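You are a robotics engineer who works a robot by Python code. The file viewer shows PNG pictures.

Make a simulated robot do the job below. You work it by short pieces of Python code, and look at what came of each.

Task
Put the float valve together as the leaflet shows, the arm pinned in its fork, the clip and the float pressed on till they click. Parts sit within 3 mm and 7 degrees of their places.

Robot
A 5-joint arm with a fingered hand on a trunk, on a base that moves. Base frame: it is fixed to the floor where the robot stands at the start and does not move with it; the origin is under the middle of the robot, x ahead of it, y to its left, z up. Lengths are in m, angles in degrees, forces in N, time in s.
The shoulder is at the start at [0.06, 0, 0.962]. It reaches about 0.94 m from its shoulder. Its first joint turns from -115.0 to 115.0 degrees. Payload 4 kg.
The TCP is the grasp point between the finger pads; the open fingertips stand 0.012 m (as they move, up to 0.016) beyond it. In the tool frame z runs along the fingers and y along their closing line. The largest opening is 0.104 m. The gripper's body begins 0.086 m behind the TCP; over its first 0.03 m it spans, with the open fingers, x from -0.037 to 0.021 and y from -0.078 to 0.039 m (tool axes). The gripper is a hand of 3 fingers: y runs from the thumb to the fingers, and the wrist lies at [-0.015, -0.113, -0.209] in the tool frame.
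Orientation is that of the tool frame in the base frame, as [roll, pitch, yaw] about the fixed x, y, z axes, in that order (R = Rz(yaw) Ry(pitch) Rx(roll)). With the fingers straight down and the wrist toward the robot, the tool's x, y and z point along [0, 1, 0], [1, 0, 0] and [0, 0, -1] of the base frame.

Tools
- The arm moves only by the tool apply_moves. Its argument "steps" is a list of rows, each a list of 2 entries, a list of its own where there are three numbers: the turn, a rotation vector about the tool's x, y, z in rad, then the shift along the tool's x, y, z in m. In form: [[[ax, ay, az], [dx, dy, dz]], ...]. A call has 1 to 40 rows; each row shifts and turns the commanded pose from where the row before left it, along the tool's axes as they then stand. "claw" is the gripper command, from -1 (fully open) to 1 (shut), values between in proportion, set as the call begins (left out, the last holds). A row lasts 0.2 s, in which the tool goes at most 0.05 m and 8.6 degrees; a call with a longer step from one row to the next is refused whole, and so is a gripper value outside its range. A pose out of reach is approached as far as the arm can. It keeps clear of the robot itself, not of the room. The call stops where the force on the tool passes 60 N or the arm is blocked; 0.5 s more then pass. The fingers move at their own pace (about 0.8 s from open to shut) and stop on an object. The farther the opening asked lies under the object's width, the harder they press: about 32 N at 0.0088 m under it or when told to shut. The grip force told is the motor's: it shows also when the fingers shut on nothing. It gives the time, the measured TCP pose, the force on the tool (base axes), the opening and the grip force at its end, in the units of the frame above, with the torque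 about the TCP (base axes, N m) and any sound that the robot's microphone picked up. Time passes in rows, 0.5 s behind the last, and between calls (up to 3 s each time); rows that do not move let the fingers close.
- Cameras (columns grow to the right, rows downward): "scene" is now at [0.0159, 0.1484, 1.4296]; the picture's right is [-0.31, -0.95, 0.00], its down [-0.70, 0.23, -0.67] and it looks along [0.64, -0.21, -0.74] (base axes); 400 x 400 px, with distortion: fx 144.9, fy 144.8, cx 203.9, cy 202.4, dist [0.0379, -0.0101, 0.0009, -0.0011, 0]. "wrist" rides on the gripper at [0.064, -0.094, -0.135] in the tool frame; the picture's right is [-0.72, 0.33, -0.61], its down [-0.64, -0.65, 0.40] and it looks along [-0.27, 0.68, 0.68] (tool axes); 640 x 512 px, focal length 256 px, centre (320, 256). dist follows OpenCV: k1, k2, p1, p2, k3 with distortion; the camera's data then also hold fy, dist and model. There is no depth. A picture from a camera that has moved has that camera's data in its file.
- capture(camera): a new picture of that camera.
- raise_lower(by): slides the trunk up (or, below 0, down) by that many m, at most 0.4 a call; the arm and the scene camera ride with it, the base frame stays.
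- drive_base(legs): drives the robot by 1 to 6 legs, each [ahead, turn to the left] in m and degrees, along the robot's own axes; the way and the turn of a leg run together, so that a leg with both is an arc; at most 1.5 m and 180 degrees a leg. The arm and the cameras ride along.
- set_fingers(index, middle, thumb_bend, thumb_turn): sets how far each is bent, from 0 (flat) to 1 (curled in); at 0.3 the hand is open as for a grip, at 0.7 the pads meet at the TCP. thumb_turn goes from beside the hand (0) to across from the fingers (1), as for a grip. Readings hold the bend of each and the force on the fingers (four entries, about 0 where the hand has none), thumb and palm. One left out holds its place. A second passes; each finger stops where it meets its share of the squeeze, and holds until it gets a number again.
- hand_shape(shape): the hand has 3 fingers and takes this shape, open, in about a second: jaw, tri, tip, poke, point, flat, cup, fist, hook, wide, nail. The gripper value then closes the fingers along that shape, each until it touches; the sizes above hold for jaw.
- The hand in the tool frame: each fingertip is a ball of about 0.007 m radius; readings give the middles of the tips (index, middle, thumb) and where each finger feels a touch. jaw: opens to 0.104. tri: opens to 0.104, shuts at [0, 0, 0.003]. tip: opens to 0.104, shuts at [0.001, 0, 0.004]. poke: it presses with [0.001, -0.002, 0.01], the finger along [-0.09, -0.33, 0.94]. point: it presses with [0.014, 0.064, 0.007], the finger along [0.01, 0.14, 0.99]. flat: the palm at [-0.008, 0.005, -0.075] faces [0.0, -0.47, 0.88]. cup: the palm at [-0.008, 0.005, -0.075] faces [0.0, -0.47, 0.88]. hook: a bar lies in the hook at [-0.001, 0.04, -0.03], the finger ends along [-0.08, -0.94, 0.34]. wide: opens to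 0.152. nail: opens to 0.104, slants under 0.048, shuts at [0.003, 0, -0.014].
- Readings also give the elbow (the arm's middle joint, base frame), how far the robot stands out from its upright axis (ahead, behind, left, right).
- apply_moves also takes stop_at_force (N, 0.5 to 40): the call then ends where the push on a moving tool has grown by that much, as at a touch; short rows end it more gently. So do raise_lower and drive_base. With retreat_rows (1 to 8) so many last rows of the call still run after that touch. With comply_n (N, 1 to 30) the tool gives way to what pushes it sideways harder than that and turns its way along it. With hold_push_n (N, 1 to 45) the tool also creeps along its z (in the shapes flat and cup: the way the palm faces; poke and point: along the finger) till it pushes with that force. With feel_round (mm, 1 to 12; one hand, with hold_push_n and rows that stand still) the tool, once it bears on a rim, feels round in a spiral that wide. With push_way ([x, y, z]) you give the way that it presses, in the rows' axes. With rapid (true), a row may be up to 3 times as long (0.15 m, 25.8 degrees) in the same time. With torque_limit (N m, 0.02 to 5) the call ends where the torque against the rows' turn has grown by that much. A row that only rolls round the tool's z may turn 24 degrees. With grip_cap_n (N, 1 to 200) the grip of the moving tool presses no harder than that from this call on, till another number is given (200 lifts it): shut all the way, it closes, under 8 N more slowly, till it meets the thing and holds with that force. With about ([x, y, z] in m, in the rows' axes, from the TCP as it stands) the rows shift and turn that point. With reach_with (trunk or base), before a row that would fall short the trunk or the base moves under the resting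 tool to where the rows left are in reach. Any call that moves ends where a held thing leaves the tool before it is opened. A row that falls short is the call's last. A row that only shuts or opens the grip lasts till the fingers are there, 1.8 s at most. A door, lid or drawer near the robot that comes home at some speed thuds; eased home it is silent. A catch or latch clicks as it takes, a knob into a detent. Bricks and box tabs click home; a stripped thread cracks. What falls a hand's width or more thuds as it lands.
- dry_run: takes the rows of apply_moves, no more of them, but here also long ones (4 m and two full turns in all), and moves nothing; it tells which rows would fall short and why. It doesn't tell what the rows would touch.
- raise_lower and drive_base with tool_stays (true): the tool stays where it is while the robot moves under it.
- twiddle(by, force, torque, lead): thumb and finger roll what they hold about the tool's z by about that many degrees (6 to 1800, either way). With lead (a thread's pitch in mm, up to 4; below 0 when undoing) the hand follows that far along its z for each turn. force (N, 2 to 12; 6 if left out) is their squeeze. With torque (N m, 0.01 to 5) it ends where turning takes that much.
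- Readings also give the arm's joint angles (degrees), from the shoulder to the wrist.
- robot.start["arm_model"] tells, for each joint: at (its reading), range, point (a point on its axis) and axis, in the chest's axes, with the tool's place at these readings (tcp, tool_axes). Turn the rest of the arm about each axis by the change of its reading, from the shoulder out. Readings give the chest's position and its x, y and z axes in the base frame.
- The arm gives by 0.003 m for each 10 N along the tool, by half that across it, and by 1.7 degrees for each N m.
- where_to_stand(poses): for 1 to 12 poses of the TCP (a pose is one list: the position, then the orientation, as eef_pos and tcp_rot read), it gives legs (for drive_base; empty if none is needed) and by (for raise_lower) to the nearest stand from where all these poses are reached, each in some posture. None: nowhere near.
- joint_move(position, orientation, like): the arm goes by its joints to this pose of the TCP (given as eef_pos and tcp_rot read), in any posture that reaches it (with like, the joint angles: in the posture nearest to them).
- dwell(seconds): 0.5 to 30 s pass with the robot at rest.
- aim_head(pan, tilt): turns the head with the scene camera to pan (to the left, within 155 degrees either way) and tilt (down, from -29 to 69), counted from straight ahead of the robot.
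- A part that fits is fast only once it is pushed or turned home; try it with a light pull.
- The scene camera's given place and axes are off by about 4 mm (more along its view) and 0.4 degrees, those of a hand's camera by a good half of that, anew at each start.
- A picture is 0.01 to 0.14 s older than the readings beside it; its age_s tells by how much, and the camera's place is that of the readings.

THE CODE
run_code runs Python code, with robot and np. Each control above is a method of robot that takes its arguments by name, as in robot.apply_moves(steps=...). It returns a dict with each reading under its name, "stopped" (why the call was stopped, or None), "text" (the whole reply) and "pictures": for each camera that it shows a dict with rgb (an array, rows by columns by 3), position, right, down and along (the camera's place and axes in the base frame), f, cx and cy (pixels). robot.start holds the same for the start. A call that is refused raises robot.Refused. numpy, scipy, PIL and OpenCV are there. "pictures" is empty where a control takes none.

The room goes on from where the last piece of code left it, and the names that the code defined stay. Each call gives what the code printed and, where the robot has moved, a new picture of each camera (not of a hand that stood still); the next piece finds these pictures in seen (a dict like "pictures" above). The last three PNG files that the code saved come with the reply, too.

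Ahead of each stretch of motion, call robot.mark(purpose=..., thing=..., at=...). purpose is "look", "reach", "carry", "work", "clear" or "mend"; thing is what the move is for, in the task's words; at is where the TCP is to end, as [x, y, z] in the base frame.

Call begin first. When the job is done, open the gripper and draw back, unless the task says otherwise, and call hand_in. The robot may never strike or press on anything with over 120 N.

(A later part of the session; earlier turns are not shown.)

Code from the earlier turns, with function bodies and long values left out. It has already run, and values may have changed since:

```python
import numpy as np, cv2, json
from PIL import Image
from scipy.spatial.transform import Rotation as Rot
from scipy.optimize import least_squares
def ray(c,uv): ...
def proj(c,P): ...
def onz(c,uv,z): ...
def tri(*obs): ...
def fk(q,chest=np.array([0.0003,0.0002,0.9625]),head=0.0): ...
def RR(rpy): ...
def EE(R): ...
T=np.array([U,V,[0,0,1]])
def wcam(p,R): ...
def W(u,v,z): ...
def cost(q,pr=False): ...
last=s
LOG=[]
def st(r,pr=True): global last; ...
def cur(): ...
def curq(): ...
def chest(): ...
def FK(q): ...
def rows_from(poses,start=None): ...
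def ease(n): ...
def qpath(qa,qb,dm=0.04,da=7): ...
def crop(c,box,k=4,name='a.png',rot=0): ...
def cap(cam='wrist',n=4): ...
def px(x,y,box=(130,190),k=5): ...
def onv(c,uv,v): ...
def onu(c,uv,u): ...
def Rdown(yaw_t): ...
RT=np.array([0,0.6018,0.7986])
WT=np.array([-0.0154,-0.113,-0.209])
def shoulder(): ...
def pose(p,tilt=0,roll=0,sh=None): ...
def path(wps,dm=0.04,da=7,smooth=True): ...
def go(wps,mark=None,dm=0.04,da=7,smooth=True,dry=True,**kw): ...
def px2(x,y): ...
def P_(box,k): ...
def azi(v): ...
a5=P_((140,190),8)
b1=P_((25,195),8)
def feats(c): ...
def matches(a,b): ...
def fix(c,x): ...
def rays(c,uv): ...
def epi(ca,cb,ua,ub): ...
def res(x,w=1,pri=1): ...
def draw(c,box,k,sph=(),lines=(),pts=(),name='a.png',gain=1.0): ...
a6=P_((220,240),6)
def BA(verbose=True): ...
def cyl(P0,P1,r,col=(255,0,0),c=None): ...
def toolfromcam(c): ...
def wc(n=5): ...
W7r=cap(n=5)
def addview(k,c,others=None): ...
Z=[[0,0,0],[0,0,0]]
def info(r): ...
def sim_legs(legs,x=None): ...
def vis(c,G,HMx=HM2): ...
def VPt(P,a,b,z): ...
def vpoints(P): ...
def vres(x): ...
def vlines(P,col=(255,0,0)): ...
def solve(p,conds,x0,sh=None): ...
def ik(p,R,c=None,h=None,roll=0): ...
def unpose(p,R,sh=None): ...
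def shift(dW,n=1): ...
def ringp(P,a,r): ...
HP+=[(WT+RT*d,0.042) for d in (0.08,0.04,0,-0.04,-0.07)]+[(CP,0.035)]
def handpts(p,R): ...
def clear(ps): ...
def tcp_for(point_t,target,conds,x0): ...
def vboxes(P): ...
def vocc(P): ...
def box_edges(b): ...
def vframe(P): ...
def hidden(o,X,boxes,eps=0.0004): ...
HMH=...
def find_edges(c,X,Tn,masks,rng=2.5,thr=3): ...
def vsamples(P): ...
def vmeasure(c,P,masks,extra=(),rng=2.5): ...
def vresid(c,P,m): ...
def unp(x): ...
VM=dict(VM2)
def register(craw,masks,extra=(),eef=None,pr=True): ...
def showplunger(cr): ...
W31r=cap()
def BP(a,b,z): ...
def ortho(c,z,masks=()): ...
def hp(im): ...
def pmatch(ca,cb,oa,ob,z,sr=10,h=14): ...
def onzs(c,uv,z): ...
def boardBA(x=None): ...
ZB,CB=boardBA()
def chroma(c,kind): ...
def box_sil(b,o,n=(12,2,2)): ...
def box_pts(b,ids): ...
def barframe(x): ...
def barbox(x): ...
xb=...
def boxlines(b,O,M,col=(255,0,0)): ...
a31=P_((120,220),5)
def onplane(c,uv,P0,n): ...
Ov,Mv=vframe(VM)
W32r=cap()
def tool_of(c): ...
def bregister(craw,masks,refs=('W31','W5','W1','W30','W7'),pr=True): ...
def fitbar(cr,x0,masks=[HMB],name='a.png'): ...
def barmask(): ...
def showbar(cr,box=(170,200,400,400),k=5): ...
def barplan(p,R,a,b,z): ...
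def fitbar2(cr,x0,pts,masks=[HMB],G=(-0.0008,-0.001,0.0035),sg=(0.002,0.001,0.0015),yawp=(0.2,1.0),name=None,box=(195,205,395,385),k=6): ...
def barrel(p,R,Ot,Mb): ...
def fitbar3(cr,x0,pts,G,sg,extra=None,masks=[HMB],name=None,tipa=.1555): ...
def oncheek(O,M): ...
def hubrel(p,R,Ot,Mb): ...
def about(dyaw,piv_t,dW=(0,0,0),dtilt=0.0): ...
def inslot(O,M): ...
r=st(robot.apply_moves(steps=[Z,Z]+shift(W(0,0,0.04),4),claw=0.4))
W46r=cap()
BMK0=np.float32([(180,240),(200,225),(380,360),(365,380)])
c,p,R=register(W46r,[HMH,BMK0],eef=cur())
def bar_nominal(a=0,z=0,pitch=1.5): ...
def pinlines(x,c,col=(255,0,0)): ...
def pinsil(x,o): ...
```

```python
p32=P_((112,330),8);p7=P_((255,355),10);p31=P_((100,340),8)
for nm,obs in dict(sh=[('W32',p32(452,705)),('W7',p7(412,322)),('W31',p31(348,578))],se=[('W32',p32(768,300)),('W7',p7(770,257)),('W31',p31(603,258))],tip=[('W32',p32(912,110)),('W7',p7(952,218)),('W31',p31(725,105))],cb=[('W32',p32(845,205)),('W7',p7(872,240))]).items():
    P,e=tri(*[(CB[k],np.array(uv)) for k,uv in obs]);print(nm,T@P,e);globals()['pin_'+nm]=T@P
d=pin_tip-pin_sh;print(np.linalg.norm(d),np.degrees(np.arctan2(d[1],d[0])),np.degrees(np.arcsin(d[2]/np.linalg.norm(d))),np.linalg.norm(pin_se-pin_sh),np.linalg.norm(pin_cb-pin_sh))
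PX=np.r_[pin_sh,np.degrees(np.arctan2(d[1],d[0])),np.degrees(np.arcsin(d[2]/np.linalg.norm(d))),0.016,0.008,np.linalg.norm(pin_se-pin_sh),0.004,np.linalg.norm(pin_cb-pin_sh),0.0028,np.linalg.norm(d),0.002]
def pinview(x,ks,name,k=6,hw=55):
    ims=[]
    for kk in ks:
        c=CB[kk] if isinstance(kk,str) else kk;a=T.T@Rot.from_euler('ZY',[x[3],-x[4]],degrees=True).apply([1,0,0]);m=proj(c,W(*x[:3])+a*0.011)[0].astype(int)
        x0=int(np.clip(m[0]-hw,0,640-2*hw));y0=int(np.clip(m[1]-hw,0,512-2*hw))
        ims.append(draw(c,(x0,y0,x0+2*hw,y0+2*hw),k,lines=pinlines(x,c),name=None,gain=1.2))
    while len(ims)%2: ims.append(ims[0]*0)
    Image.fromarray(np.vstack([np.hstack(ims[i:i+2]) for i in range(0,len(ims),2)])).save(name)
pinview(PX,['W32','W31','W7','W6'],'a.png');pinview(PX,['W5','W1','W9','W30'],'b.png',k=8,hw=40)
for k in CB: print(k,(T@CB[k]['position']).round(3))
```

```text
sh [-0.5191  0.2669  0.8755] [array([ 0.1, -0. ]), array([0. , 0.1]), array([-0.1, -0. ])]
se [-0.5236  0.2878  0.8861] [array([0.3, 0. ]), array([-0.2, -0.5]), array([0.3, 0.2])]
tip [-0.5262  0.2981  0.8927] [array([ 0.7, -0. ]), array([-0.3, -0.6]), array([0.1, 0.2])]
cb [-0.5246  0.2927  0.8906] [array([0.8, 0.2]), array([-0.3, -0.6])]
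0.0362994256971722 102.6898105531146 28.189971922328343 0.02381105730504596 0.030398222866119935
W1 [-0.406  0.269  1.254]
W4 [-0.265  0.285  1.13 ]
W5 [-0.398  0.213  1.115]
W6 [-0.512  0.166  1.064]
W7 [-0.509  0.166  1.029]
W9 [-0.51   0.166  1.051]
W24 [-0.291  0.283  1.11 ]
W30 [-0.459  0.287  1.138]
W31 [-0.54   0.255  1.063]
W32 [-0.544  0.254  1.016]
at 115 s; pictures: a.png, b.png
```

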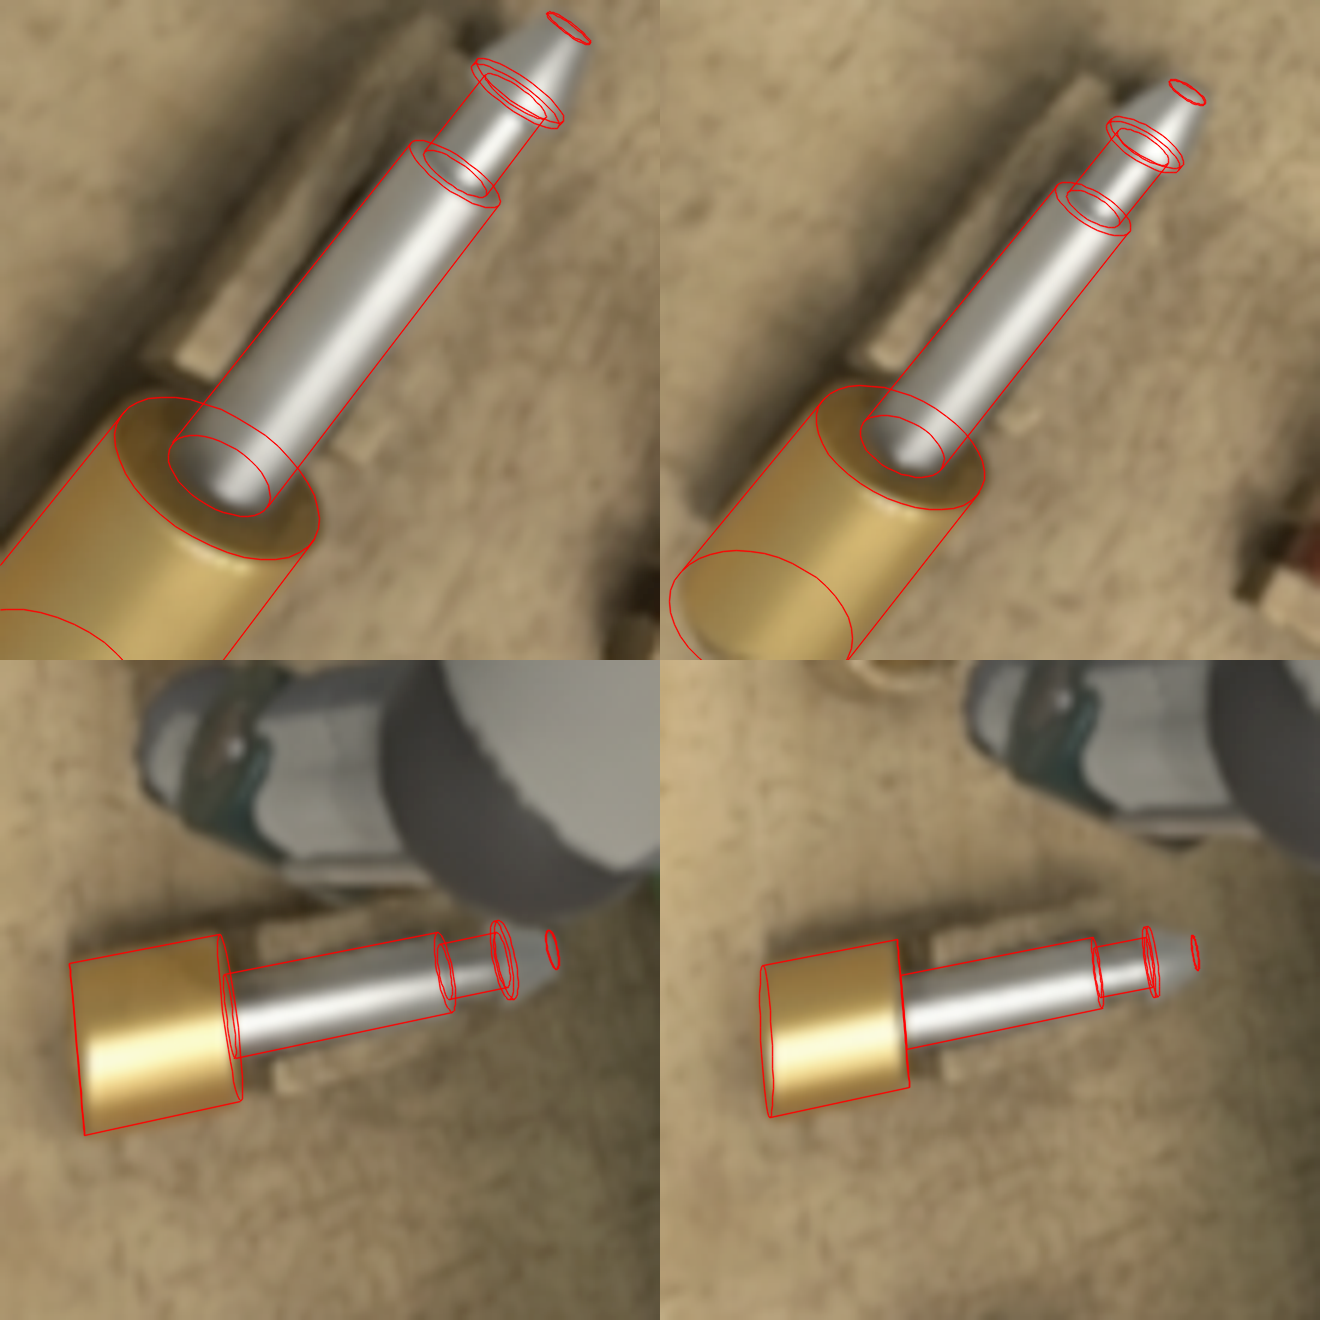

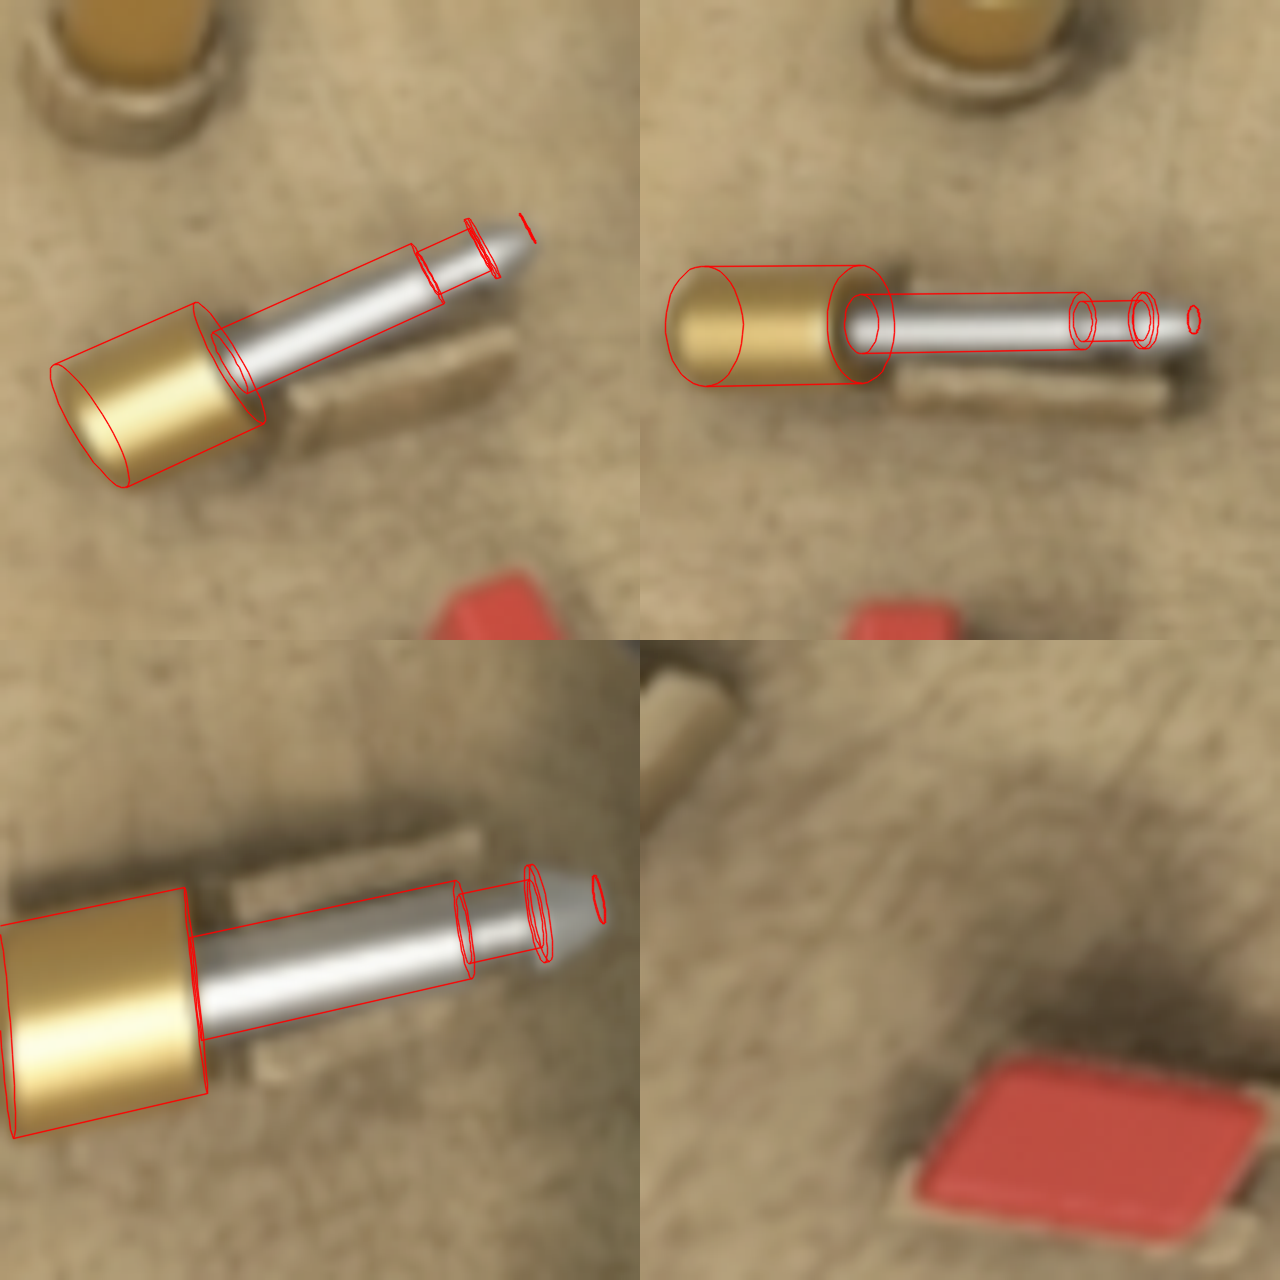

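```python
print(last.keys())
for i,l in enumerate(LOG):
    if l['grip_force']>1 or (i>0 and LOG[i-1]['grip_force']>1):
        ex={k:v for k,v in l.items() if 'touch' in k or 'feel' in k}
        print(i,l['time'],l['shape'],l['opening'],l['grip_force'],l['finger forces'],l['fingertips'],ex,round(l['eef_pos'][2],4))
print(robot.start['arm_model'])
print(RT,WT,VM)
c=cap();crop(c,(0,0,640,512),2,'a.png')
```

```text
.0007, -0.009, 0.0045]]} 0.8754
24 65.5 tri 0.0391 0.0 [0.0, 0.0, 0.0, 0.1, 0.0, 0.0] [[0.0082, 0.0272, 0.0053], [-0.0098, 0.0278, 0.0042], [0.0002, -0.0269, 0.0024]] {} 0.8753
27 74.1 tri 0.0075 13.6 [7.9, 4.4, 0.1, 0.0, 9.7, 0.0] [[0.0097, 0.0114, 0.0043], [-0.0088, 0.0055, 0.0022], [0.001, -0.0097, 0.0009]] {'touch': [[0.0073, 0.0077, 0.0037], [-0.0052, 0.0039, 0.0032], [0.0021, -0.0057, 0.003]]} 0.8824
28 75.1 tri 0.0069 14.0 [8.8, 4.6, 0.0, 0.0, 10.5, 0.1] [[0.0097, 0.0114, 0.0043], [-0.0086, 0.0065, 0.0029], [0.0011, -0.0104, 0.0012]] {'touch': [[0.0069, 0.0081, 0.0039], [-0.0051, 0.0039, 0.003], [0.0019, -0.0054, 0.0032]]} 0.8983
29 77.2 tri 0.0057 14.1 [12.1, 8.5, 0.1, 0.0, 11.0, 0.0] [[0.0089, 0.0119, 0.004], [-0.0086, 0.0065, 0.0029], [0.0007, -0.0096, 0.0016]] {'touch': [[0.0074, 0.0072, 0.0038], [-0.0052, 0.004, 0.0043], [0.0025, -0.005, 0.0027]]} 1.0205
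30 78.7 tri 0.0053 13.6 [12.2, 7.7, 0.0, 0.0, 10.7, 0.1] [[0.01, 0.0121, 0.0042], [-0.0086, 0.0065, 0.0029], [0.0007, -0.0096, 0.0016]] {'touch': [[0.0074, 0.0071, 0.0042], [-0.0042, 0.0034, 0.0039], [0.0021, -0.0052, 0.0026]]} 1.02
31 80.4 tri 0.0053 14.3 [12.1, 7.7, 0.0, 0.0, 10.7, 0.1] [[0.01, 0.0121, 0.0042], [-0.0086, 0.0065, 0.0029], [0.0007, -0.0096, 0.0016]] {'touch': [[0.0071, 0.0086, 0.0039], [-0.0038, 0.0039, 0.0039], [0.0033, -0.0048, 0.0027]]} 0.9767
32 81.8 tri 0.0053 13.6 [11.9, 8.6, 0.0, 0.0, 10.9, 0.1] [[0.01, 0.0121, 0.0042], [-0.0086, 0.0065, 0.0029], [0.0007, -0.0096, 0.0016]] {'touch': [[0.0067, 0.0087, 0.0036], [-0.0046, 0.0033, 0.004], [0.002, -0.0044, 0.003]]} 0.9773
33 83.2 tri 0.0053 14.3 [11.7, 9.2, 0.1, 0.1, 11.3, 0.0] [[0.0091, 0.0109, 0.004], [-0.0088, 0.0052, 0.0032], [0.0012, -0.01, 0.0032]] {'touch': [[0.007, 0.0076, 0.0044], [-0.0058, 0.0039, 0.0046], [0.0017, -0.0056, 0.0029]]} 0.9769
34 84.3 tri 0.0062 3.9 [5.0, 6.1, 0.1, 0.0, 2.6, 0.1] [[0.0088, 0.0116, 0.0037], [-0.0089, 0.0058, 0.0028], [0.0011, -0.0118, 0.0028]] {'touch': [[0.0065, 0.0093, 0.0043], [-0.0055, 0.0052, 0.0057], [0.0024, -0.005, 0.0026]]} 0.977
35 84.8 tri 0.0073 3.2 [3.9, 3.8, 0.0, 0.0, 2.2, 0.0] [[0.0088, 0.0116, 0.0037], [-0.0093, 0.0077, 0.0029], [0.0011, -0.0118, 0.0028]] {'touch': [[0.0061, 0.0082, 0.004], [-0.0058, 0.005, 0.004], [0.0019, -0.0062, 0.0033]]} 0.9761
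36 86.2 tri 0.0158 0.1 [0.0, 1.4, 0.1, 0.0, 0.0, 0.1] [[0.0082, 0.0166, 0.0043], [-0.0088, 0.0117, 0.0025], [0.0005, -0.0166, 0.0039]] {'touch': [None, [-0.0132, 0.0093, 0.0103], None]} 0.9766
41 94.2 tri 0.0046 17.9 [7.6, 7.2, 0.0, 0.0, 16.1, 0.0] [[0.0075, 0.0074, 0.0041], [-0.0093, 0.0068, 0.0035], [-0.0004, -0.0122, 0.0025]] {'touch': [[0.0087, 0.0034, 0.0037], [-0.0086, 0.0025, 0.0034], [0.0005, -0.0068, 0.0024]]} 0.8801
42 95.4 tri 0.0045 18.0 [8.1, 7.8, 0.0, 0.0, 15.7, 0.0] [[0.0075, 0.0074, 0.0041], [-0.0093, 0.0068, 0.0035], [-0.0004, -0.0122, 0.0025]] {'touch': [[0.0075, 0.0029, 0.0039], [-0.0088, 0.0031, 0.0038], [0.0002, -0.0068, 0.0036]]} 0.9043
43 97.9 tri 0.0047 17.6 [7.8, 7.5, 0.0, 0.0, 15.3, 0.1] [[0.0064, 0.007, 0.0045], [-0.0093, 0.0068, 0.0035], [-0.0004, -0.0122, 0.0025]] {'touch': [[0.0072, 0.0031, 0.0034], [-0.0088, 0.003, 0.0029], [-0.0005, -0.0075, 0.0035]]} 0.9985
44 99.8 tri 0.0047 18.0 [8.0, 7.4, 0.1, 0.0, 15.3, 0.0] [[0.0064, 0.007, 0.0045], [-0.0093, 0.0068, 0.0035], [-0.0004, -0.0122, 0.0025]] {'touch': [[0.0082, 0.0024, 0.0042], [-0.0091, 0.0034, 0.003], [-0.0008, -0.0067, 0.0035]]} 0.9996
45 100.9 tri 0.0047 18.1 [8.0, 7.4, 0.1, 0.1, 15.3, 0.0] [[0.0064, 0.007, 0.0045], [-0.0093, 0.0068, 0.0035], [-0.0004, -0.0122, 0.0025]] {'touch': [[0.0077, 0.003, 0.0046], [-0.0088, 0.0027, 0.0032], [-0.0003, -0.007, 0.0036]]} 0.9802
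46 102.6 tri 0.0038 18.2 [8.5, 7.5, 0.1, 0.1, 15.7, 0.0] [[0.0064, 0.007, 0.0045], [-0.0093, 0.0068, 0.0035], [-0.0014, -0.0119, 0.0032]] {'touch': [[0.0074, 0.0031, 0.0036], [-0.009, 0.0034, 0.0034], [-0.0013, -0.0077, 0.0024]]} 0.9751
47 104.5 tri 0.0037 18.3 [8.3, 8.6, 0.1, 0.0, 17.3, 0.1] [[0.0074, 0.0056, 0.0036], [-0.0077, 0.0075, 0.0037], [-0.0014, -0.0119, 0.0032]] {'touch': [[0.0066, 0.0021, 0.0023], [-0.0091, 0.0036, 0.0041], [-0.0008, -0.0073, 0.0028]]} 0.9694
48 105.5 tri 0.004 17.8 [8.3, 8.6, 0.0, 0.0, 17.0, 0.0] [[0.0074, 0.0056, 0.0036], [-0.0077, 0.0076, 0.0031], [-0.0014, -0.0119, 0.0032]] {'touch': [[0.0072, 0.0018, 0.0044], [-0.0078, 0.002, 0.0031], [-0.0005, -0.0081, 0.0028]]} 0.9725
49 106.7 tri 0.004 18.0 [9.0, 8.1, 0.0, 0.1, 16.9, 0.0] [[0.0063, 0.0066, 0.0049], [-0.0077, 0.0076, 0.0031], [-0.0014, -0.0119, 0.0032]] {'touch': [[0.0067, 0.0023, 0.0037], [-0.008, 0.0024, 0.0029], [0.0003, -0.0079, 0.0034]]} 0.9656
50 107.4 tri 0.004 18.7 [8.4, 8.5, 0.1, 0.0, 16.9, 0.1] [[0.0063, 0.0066, 0.0049], [-0.0077, 0.0076, 0.0031], [-0.0014, -0.0119, 0.0032]] {'touch': [[0.0071, 0.0018, 0.0038], [-0.0084, 0.0024, 0.0033], [-0.0005, -0.0088, 0.0034]]} 0.9679
51 108.7 tri 0.0051 18.3 [8.1, 8.6, 0.0, 0.0, 16.9, 0.0] [[0.0094, 0.0066, 0.0028], [-0.0077, 0.0076, 0.0031], [0.0003, -0.0135, 0.0022]] {'touch': [[0.009, 0.0017, 0.0025], [-0.0074, 0.0019, 0.0031], [-0.0002, -0.0075, 0.0035]]} 0.964
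52 110.3 tri 0.0045 18.1 [7.4, 8.6, 0.0, 0.0, 16.0, 0.0] [[0.0087, 0.0073, 0.004], [-0.0096, 0.0071, 0.0031], [-0.0001, -0.0123, 0.0038]] {'touch': [[0.009, 0.0024, 0.0036], [-0.01, 0.0021, 0.0034], [-0.0006, -0.0068, 0.003]]} 0.96
53 111.3 tri 0.0048 18.1 [7.6, 9.3, 0.1, 0.0, 17.2, 0.0] [[0.0087, 0.0073, 0.004], [-0.01, 0.0063, 0.003], [-0.0001, -0.0123, 0.0038]] {'touch': [[0.01, 0.0021, 0.0043], [-0.0103, 0.0019, 0.0037], [0.0, -0.0077, 0.0027]]} 0.9571
54 112.1 tri 0.0048 18.2 [8.4, 8.3, 0.1, 0.0, 17.1, 0.0] [[0.0087, 0.0073, 0.004], [-0.0107, 0.0075, 0.0027], [-0.0001, -0.0123, 0.0038]] {'touch': [[0.0092, 0.002, 0.0041], [-0.0102, 0.0024, 0.0031], [-0.0002, -0.0078, 0.0028]]} 0.9575
55 112.9 tri 0.0047 18.1 [8.6, 7.7, 0.1, 0.1, 16.8, 0.0] [[0.0087, 0.0073, 0.004], [-0.0107, 0.0075, 0.0027], [-0.0001, -0.0123, 0.0038]] {'touch': [[0.0091, 0.0018, 0.0044], [-0.0098, 0.0019, 0.0022], [-0.0002, -0.0071, 0.0028]]} 0.9603
56 115.3 tri 0.0299 0.1 [0.0, 0.1, 0.0, 0.1, 0.0, 0.0] [[0.0086, 0.0233, 0.0033], [-0.0096, 0.0224, 0.0037], [0.0005, -0.0235, 0.0032]] {} 1.0004
{'at': [-35.27, 28.91, 0.0, 38.47, 0.0, 75.62, 0.72], 'range': [[-112.0, 112.0], [-18.0, 155.0], [0.0, 0.0], [2.0, 147.0], [0.0, 0.0], [-115.0, 115.0], [-172.0, 172.0]], 'point': [[0.06, -0.0001, -0.0999], [0.06, -0.0002, 0.0001], [0.1002, 0.0282, 0.0892], [0.2206, 0.1134, 0.2791], [0.2944, 0.1656, 0.3573], [0.4762, 0.2941, 0.45], [0.5105, 0.3184, 0.3941]], 'axis': [[0.0, 0.0002, -1.0], [-0.5774, 0.8165, 0.0001], [0.0, 0.0, 0.0], [-0.5774, 0.8165, 0.0001], [0.0, 0.0, 0.0], [-0.5774, 0.8165, 0.0001], [0.4914, 0.3476, -0.7986]], 'slides': [False, False, False, False, False, False, False], 'tcp': [0.56, 0.3724, 0.241], 'tool_axes': [[-0.5691, 0.8222, 0.0077], [0.8222, 0.5691, 0.0001], [-0.0043, 0.0064, -1.0]]}
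[0.     0.6018 0.7986] [-0.0154 -0.113  -0.209 ] {'u': np.float64(-0.20044329225497787), 'v': np.float64(0.3862865151727775), 'yaw': np.float64(-0.019067226865664075), 'zt': np.float64(0.9653889261592847), 'fl': np.float64(-0.012328953977627847), 'fr': np.float64(0.021665933389015908), 'g': np.float64(0.005503638048977103), 'o': np.float64(0.01194629746894418), 'sl': np.float64(-0.04401885107720134), 'sr': np.float64(-0.039281626289225074), 'sw': np.float64(0.007674198726743267), 'zs': np.float64(0.9661241204255501), 'zr': 0.9347, 'bu': -0.026, 'br': np.float64(0.0095), 'pl': np.float64(0.0637939660315721), 'pr': np.float64(0.07344199157745035), 'pw': np.float64(0.008616278823765334), 'zp': np.float64(0.9477222923429146), 'zpl': np.float64(0.87026173388142), 'gl': np.float64(-0.012409321462858502), 'gr': np.float64(0.011626748512715302), 'gb': np.float64(0.021135443696275583), 'zg': 0.9622, 'zh': 0.9578, 'zfb': np.float64(0.9089997459646328), 'ql': np.float64(-0.07604211039609013), 'qr': np.float64(0.08878902611703811), 'qf': np.float64(-0.05008818308307522), 'qb': np.float64(0.05035865991303895), 'rb': 0.018}
at 115 s; pictures: a.png
```

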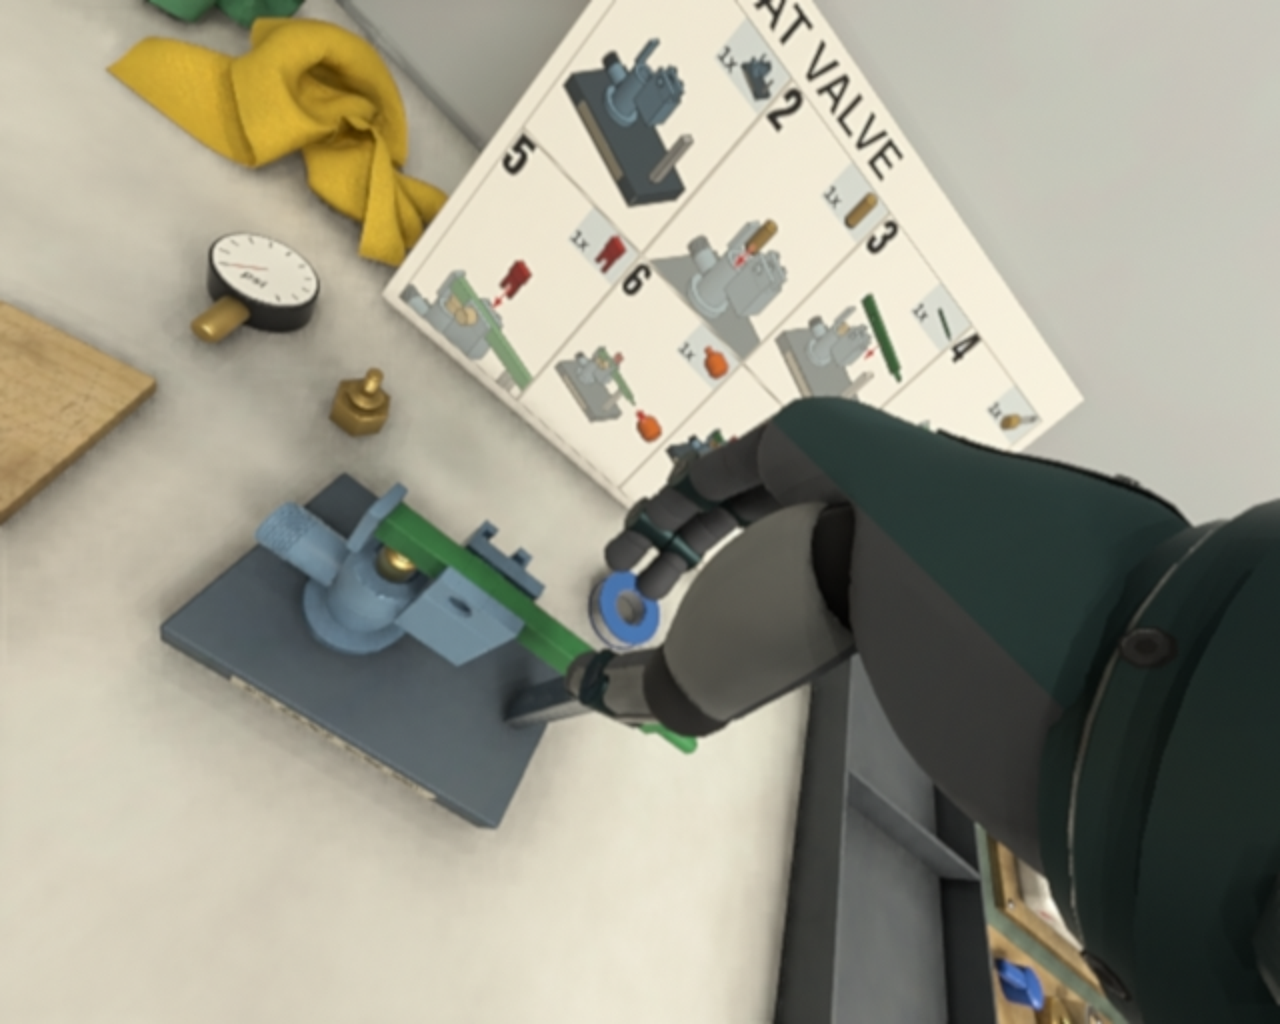

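```python
for i,l in enumerate(LOG[:27]):
    R=RR(l['tcp_rot']);p=np.array(l['eef_pos'])
    tc=l.get('touch')
    print(i,l['time'],l['shape'],l['opening'],l['grip_force'],l['finger forces'][:5],(np.array(l['fingertips'])*1000).round(1).tolist(),None if tc is None else [None if t is None else (np.array(t)*1000).round(1).tolist() for t in tc],round(l['eef_pos'][2],4),l['ft_force'],R[2].round(2))
```

```text
0 2.9 jaw 0.1038 0.0 [0.0, 0.0, 0.0, 0.0, 0.0] [[6.2, 58.3, 2.8], [-10.8, 59.2, 4.4], [-0.2, -59.3, 2.1]] None 1.1342 [-0.9, -0.9, 0.4] [-0.2   0.01 -0.98]
1 6.0 jaw 0.1038 0.0 [0.1, 0.0, 0.1, 0.0, 0.1] [[6.2, 58.3, 2.8], [-10.8, 59.2, 4.4], [-0.2, -59.3, 2.1]] None 1.1921 [-0.5, 0.4, -1.2] [-0.39  0.04 -0.92]
2 7.9 jaw 0.1038 0.1 [0.1, 0.0, 0.0, 0.0, 0.0] [[6.2, 58.3, 2.8], [-10.8, 59.2, 4.4], [-0.2, -59.3, 2.1]] None 1.0066 [0.4, 0.2, 0.0] [ 0.    0.05 -1.  ]
3 9.3 jaw 0.1038 0.0 [0.0, 0.0, 0.1, 0.0, 0.0] [[6.2, 58.3, 2.8], [-10.8, 59.2, 4.4], [-0.2, -59.3, 2.1]] None 1.0 [-0.5, 0.3, 0.3] [-0.    0.05 -1.  ]
4 9.8 jaw 0.1038 0.0 [0.0, 0.1, 0.0, 0.1, 0.0] [[6.2, 58.3, 2.8], [-10.8, 59.2, 4.4], [-0.2, -59.3, 2.1]] None 0.9995 [0.2, 0.0, 0.7] [ 0.    0.05 -1.  ]
5 10.7 tip 0.1032 0.1 [0.0, 0.0, 0.1, 0.0, 0.0] [[1.1, 58.0, 3.6], [-9.0, -3.7, -42.3], [-0.2, -59.3, 2.1]] None 0.9995 [0.6, 0.0, 0.6] [ 0.    0.05 -1.  ]
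6 12.6 tip 0.0361 0.0 [0.1, 0.0, 0.0, 0.0, 0.0] [[-0.1, 24.0, 4.2], [-8.7, -3.9, -46.6], [0.2, -25.6, 3.2]] None 0.9737 [-0.4, 0.0, -0.2] [ 0.11  0.03 -0.99]
7 14.0 tip 0.0362 0.0 [0.0, 0.0, 0.0, 0.0, 0.0] [[-0.1, 24.0, 4.2], [-8.7, -3.9, -46.6], [0.2, -25.6, 3.2]] None 0.9279 [-0.4, 0.8, -0.2] [ 0. -0. -1.]
8 15.3 tip 0.0362 0.0 [0.1, 0.0, 0.0, 0.0, 0.0] [[-0.1, 24.0, 4.2], [-8.7, -3.9, -46.6], [0.2, -25.6, 3.2]] None 0.892 [0.1, 0.1, -0.6] [-0. -0. -1.]
9 16.6 tip 0.0092 7.9 [1.0, 0.1, 0.1, 0.0, 1.0] [[0.6, 12.0, 3.9], [-8.7, -3.9, -46.6], [-0.4, -14.8, 4.1]] [[1.0, 6.6, 4.0], None, [1.8, -7.8, 3.8]] 0.8916 [0.1, -0.3, 0.7] [-0. -0. -1.]
10 17.9 tip 0.0099 6.5 [5.5, 0.1, 0.1, 0.0, 5.7] [[0.6, 12.0, 3.9], [-8.3, -2.6, -57.9], [-0.1, -12.0, 2.8]] [[1.5, 8.0, 4.3], None, [1.1, -7.4, 2.9]] 0.9146 [0.1, -0.3, -0.6] [ 0.01  0.01 -1.  ]
11 20.8 tip 0.0099 6.6 [5.5, 0.0, 0.1, 0.0, 5.7] [[0.6, 12.0, 3.9], [-8.8, -1.6, -58.1], [-0.1, -12.0, 2.8]] [[2.7, 7.5, 4.0], None, [1.0, -8.2, 3.3]] 0.9143 [-0.4, -0.3, 0.2] [ 0.01  0.01 -1.  ]
12 24.4 tip 0.0099 6.6 [5.5, 0.1, 0.1, 0.0, 5.7] [[0.6, 12.0, 3.9], [-8.8, -1.6, -58.1], [-0.1, -12.0, 2.8]] [[1.5, 8.5, 4.4], None, [0.7, -6.5, 2.6]] 0.9144 [-1.1, 0.8, -0.1] [ 0.01  0.01 -1.  ]
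13 28.1 tip 0.0 3.9 [0.0, 0.0, 0.1, 0.1, 0.1] [[1.1, 7.9, 4.0], [-9.0, -4.1, -48.2], [0.2, -6.6, 3.5]] None 1.0454 [0.0, 0.0, -1.0] [ 0.  0. -1.]
14 32.8 tip 0.0409 0.0 [0.1, 0.1, 0.1, 0.0, 0.0] [[0.2, 27.6, 3.9], [-9.0, -4.1, -48.2], [0.7, -29.1, 3.1]] None 1.0948 [0.1, -0.8, -0.5] [-0.02 -0.46 -0.89]
15 37.5 tip 0.0409 0.0 [0.0, 0.1, 0.1, 0.1, 0.1] [[0.2, 27.6, 3.9], [-9.0, -4.1, -48.2], [0.7, -29.1, 3.1]] None 1.0944 [0.4, -0.1, 0.4] [-0.02 -0.46 -0.89]
16 38.4 tri 0.1014 0.0 [0.1, 0.0, 0.1, 0.0, 0.1] [[9.7, 58.2, 2.9], [-10.1, 53.1, 3.6], [-0.2, -59.0, 1.4]] None 1.0955 [-0.1, 0.1, -0.2] [-0.01 -0.46 -0.89]
17 45.9 tri 0.0368 0.0 [0.1, 0.0, 0.0, 0.1, 0.0] [[9.0, 24.6, 4.4], [-9.0, 24.7, 4.2], [-0.5, -26.7, 2.6]] None 0.9134 [-0.1, 0.8, -0.2] [-0.15  0.   -0.99]
18 47.1 tri 0.0368 0.1 [0.0, 0.0, 0.0, 0.0, 0.0] [[9.0, 24.6, 4.4], [-9.0, 24.7, 4.2], [-0.5, -26.7, 2.6]] None 0.8738 [-1.0, -0.1, 0.1] [-0.15  0.   -0.99]
19 50.2 tri 0.036 0.1 [2.5, 0.1, 0.0, 0.1, 0.0] [[9.0, 24.6, 4.4], [-9.0, 24.7, 4.2], [-0.5, -26.7, 2.6]] [[13.3, 26.2, 12.1], None, None] 0.8628 [0.2, -1.7, 2.1] [-0.15  0.   -0.99]
20 52.5 tri 0.0059 15.8 [10.0, 6.0, 0.1, 0.0, 15.5] [[10.2, 8.6, 5.4], [-8.9, 10.5, 3.8], [-1.2, -13.1, 3.4]] [[9.9, 4.8, 5.1], [-8.9, 6.0, 4.9], [0.1, -9.3, 4.5]] 0.8632 [1.3, 1.2, 3.5] [-0.15 -0.   -0.99]
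21 53.8 tri 0.0057 16.4 [9.3, 5.5, 0.1, 0.0, 14.1] [[9.6, 9.7, 4.8], [-8.9, 10.5, 3.8], [0.1, -13.6, 2.8]] [[7.9, 4.7, 4.5], [-8.6, 5.4, 5.2], [-0.1, -8.8, 5.8]] 0.887 [0.2, 0.6, -0.6] [-0.15 -0.   -0.99]
22 61.5 tri 0.0057 15.6 [9.0, 5.5, 0.0, 0.0, 14.0] [[7.4, 8.7, 5.4], [-9.6, 8.9, 4.1], [0.1, -13.6, 2.8]] [[8.2, 4.7, 5.6], [-8.2, 5.1, 4.8], [-0.1, -9.2, 5.4]] 0.8838 [0.2, 0.0, -0.1] [ 0.96 -0.02 -0.26]
23 63.9 tri 0.0056 15.9 [9.3, 5.4, 0.0, 0.1, 13.9] [[8.4, 9.8, 5.6], [-9.0, 9.3, 2.9], [0.1, -13.6, 2.8]] [[8.1, 5.0, 5.0], [-8.7, 5.1, 6.1], [0.7, -9.0, 4.5]] 0.8754 [0.9, -0.8, 1.2] [ 0.96 -0.02 -0.26]
24 65.5 tri 0.0391 0.0 [0.0, 0.0, 0.0, 0.1, 0.0] [[8.2, 27.2, 5.3], [-9.8, 27.8, 4.2], [0.2, -26.9, 2.4]] None 0.8753 [0.1, -0.8, 0.4] [ 0.96 -0.02 -0.27]
25 70.4 tri 0.0334 0.0 [0.1, 0.0, 0.0, 0.1, 0.0] [[7.9, 24.2, 4.0], [-8.6, 24.4, 4.5], [0.2, -25.0, 3.2]] None 0.9137 [-0.3, 0.0, 0.8] [ 0.  0. -1.]
26 71.5 tri 0.0334 0.1 [0.1, 0.1, 0.1, 0.0, 0.0] [[7.9, 24.2, 4.0], [-8.6, 24.4, 4.5], [0.2, -25.0, 3.2]] None 0.8822 [0.3, -0.4, 0.7] [-0. -0. -1.]
at 115 s; pictures: none, as the robot has not moved
```

```python
def pinO(x): return W(*x[:3]),T.T@Rot.from_euler('ZY',[x[3],-x[4]],degrees=True).apply([1,0,0])
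def pinfit(x,cams,free=(0,1,2,3,4),masks=None,it=(2,1.5)):
    x=np.array(x,float)
    for rg in it:
        ms=[]
        for j,c in enumerate(cams):
            X,Tn=pinsil(x,c['position']);ok,uv,n,w=find_edges(c,X,Tn,[] if masks is None else masks[j],rg);ms.append((ok,uv,n,w))
        def f(y):
            z=x.copy();z[list(free)]=y;r=[]
            for c,(ok,uv,n,w) in zip(cams,ms):
                X,_=pinsil(z,c['position']);r.append((((proj(c,X)-uv)*n).sum(1)*w)[ok]/0.3)
            r.append([(z[:3]-x[:3])@(T@pinO(x)[1])/0.0002]);return np.concatenate(r)
        r=least_squares(f,x[list(free)],x_scale=np.array([1e-3]*3+[1,1]+[1e-3]*8)[list(free)],loss='soft_l1');x[list(free)]=r.x
    print(np.median(np.abs(r.fun))*.3,len(r.fun));return x
PX2=pinfit(PX,[CB[k] for k in ['W32','W31','W7','W6','W5','W1','W9']],free=(0,1,2,3,4,6,8));print(PX2)
crop(CB['W5'],(0,0,640,512),2,'a.png')
O,a=pinO(PX2)
for k in ['W5','W7','W31','W32','W6','W1','W4','W24']: print(k,proj(CB[k],O+a*.011))
m=proj(CB['W5'],O+a*.011)[0].astype(int);print(m);draw(CB['W5'],(m[0]-45,m[1]-40,m[0]+55,m[1]+90),9,name='b.png',gain=1.2);
```

```text
0.13763820161971654 144
[ -0.5191   0.2675   0.8746 104.3242  31.0066   0.016    0.0085   0.0238   0.0035   0.0304   0.0028   0.0363   0.002 ]
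W5 [[193.4298 259.133 ]]
W7 [[312.9236 383.5523]]
W31 [[158.4368 392.95  ]]
W32 [[187.2122 393.4218]]
W6 [[285.6139 391.2882]]
W1 [[ 74.9165 257.3376]]
W4 [[-88.9508  98.5404]]
W24 [[-664.6744  153.5368]]
[193 259]
at 115 s; pictures: a.png, b.png
```

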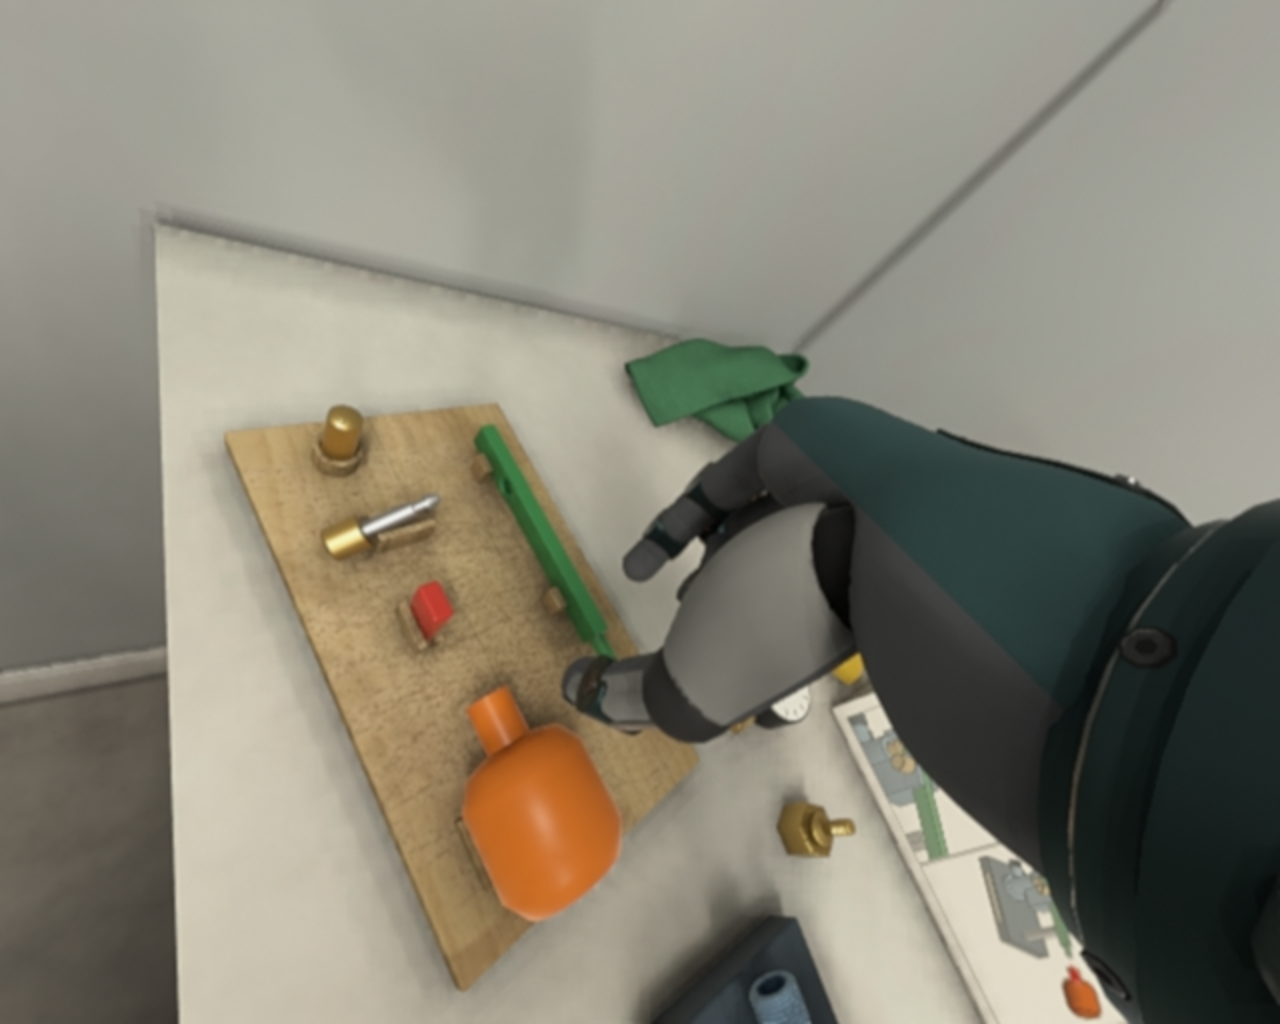

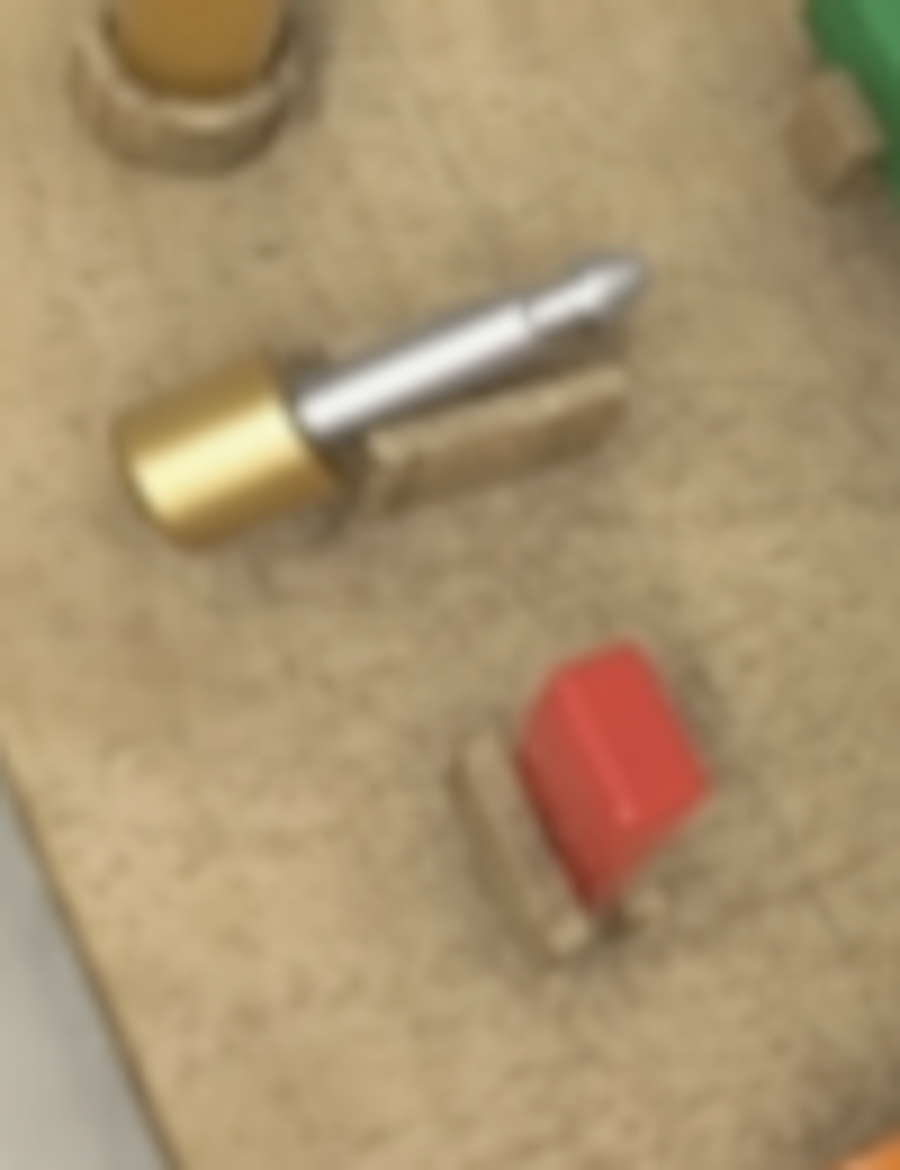

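```python
p5=P_((148,219),9)
for nm,obs in dict(rr=[('W5',p5(378,450)),('W7',p7(495,450)),('W32',p32(655,688)),('W31',p31(515,562))],lr=[('W32',p32(395,550)),('W31',p31(305,462)),('W7',p7(462,178))]).items():
    P,e=tri(*[(CB[k],np.array(uv)) for k,uv in obs]);O,a=pinO(PX);h=np.r_[a[:2],0]/np.linalg.norm(a[:2]);l=np.cross(h,[0,0,1]);print(nm,T@P,e,'along,lat',(P-O)@h,(P-O)@l)
def bl(c):
    f=c['rgb'].astype(float)+6;d=dict(c);g=f[...,2]/f[...,0]*200;d['rgb']=np.repeat(g[...,None],3,2);return d
PX3=pinfit(PX,[bl(CB[k]) for k in ['W32','W31','W7','W6','W5','W1','W9']],free=(0,1,2,3,4,6,8));print(PX3)
pinview(PX3,['W32','W5','W7','W1'],'a.png')
```

```text
rr [-0.5121  0.2729  0.8775] [array([0.3, 0.5]), array([ 0.8, -0. ]), array([-0.7,  0.2]), array([-1.1,  0.5])] along,lat 0.004286557179780218 0.008143155852588416
lr [-0.5273  0.2695  0.8769] [array([-0.1,  0.2]), array([-0.6, -0.4]), array([0.1, 0.6])] along,lat 0.004345031572176603 -0.007373441632365229
0.2066256156631079 194
[ -0.5188   0.2678   0.8739 103.3166  24.158    0.016    0.008    0.0238   0.0039   0.0304   0.0028   0.0363   0.002 ]
at 115 s; pictures: a.png
```

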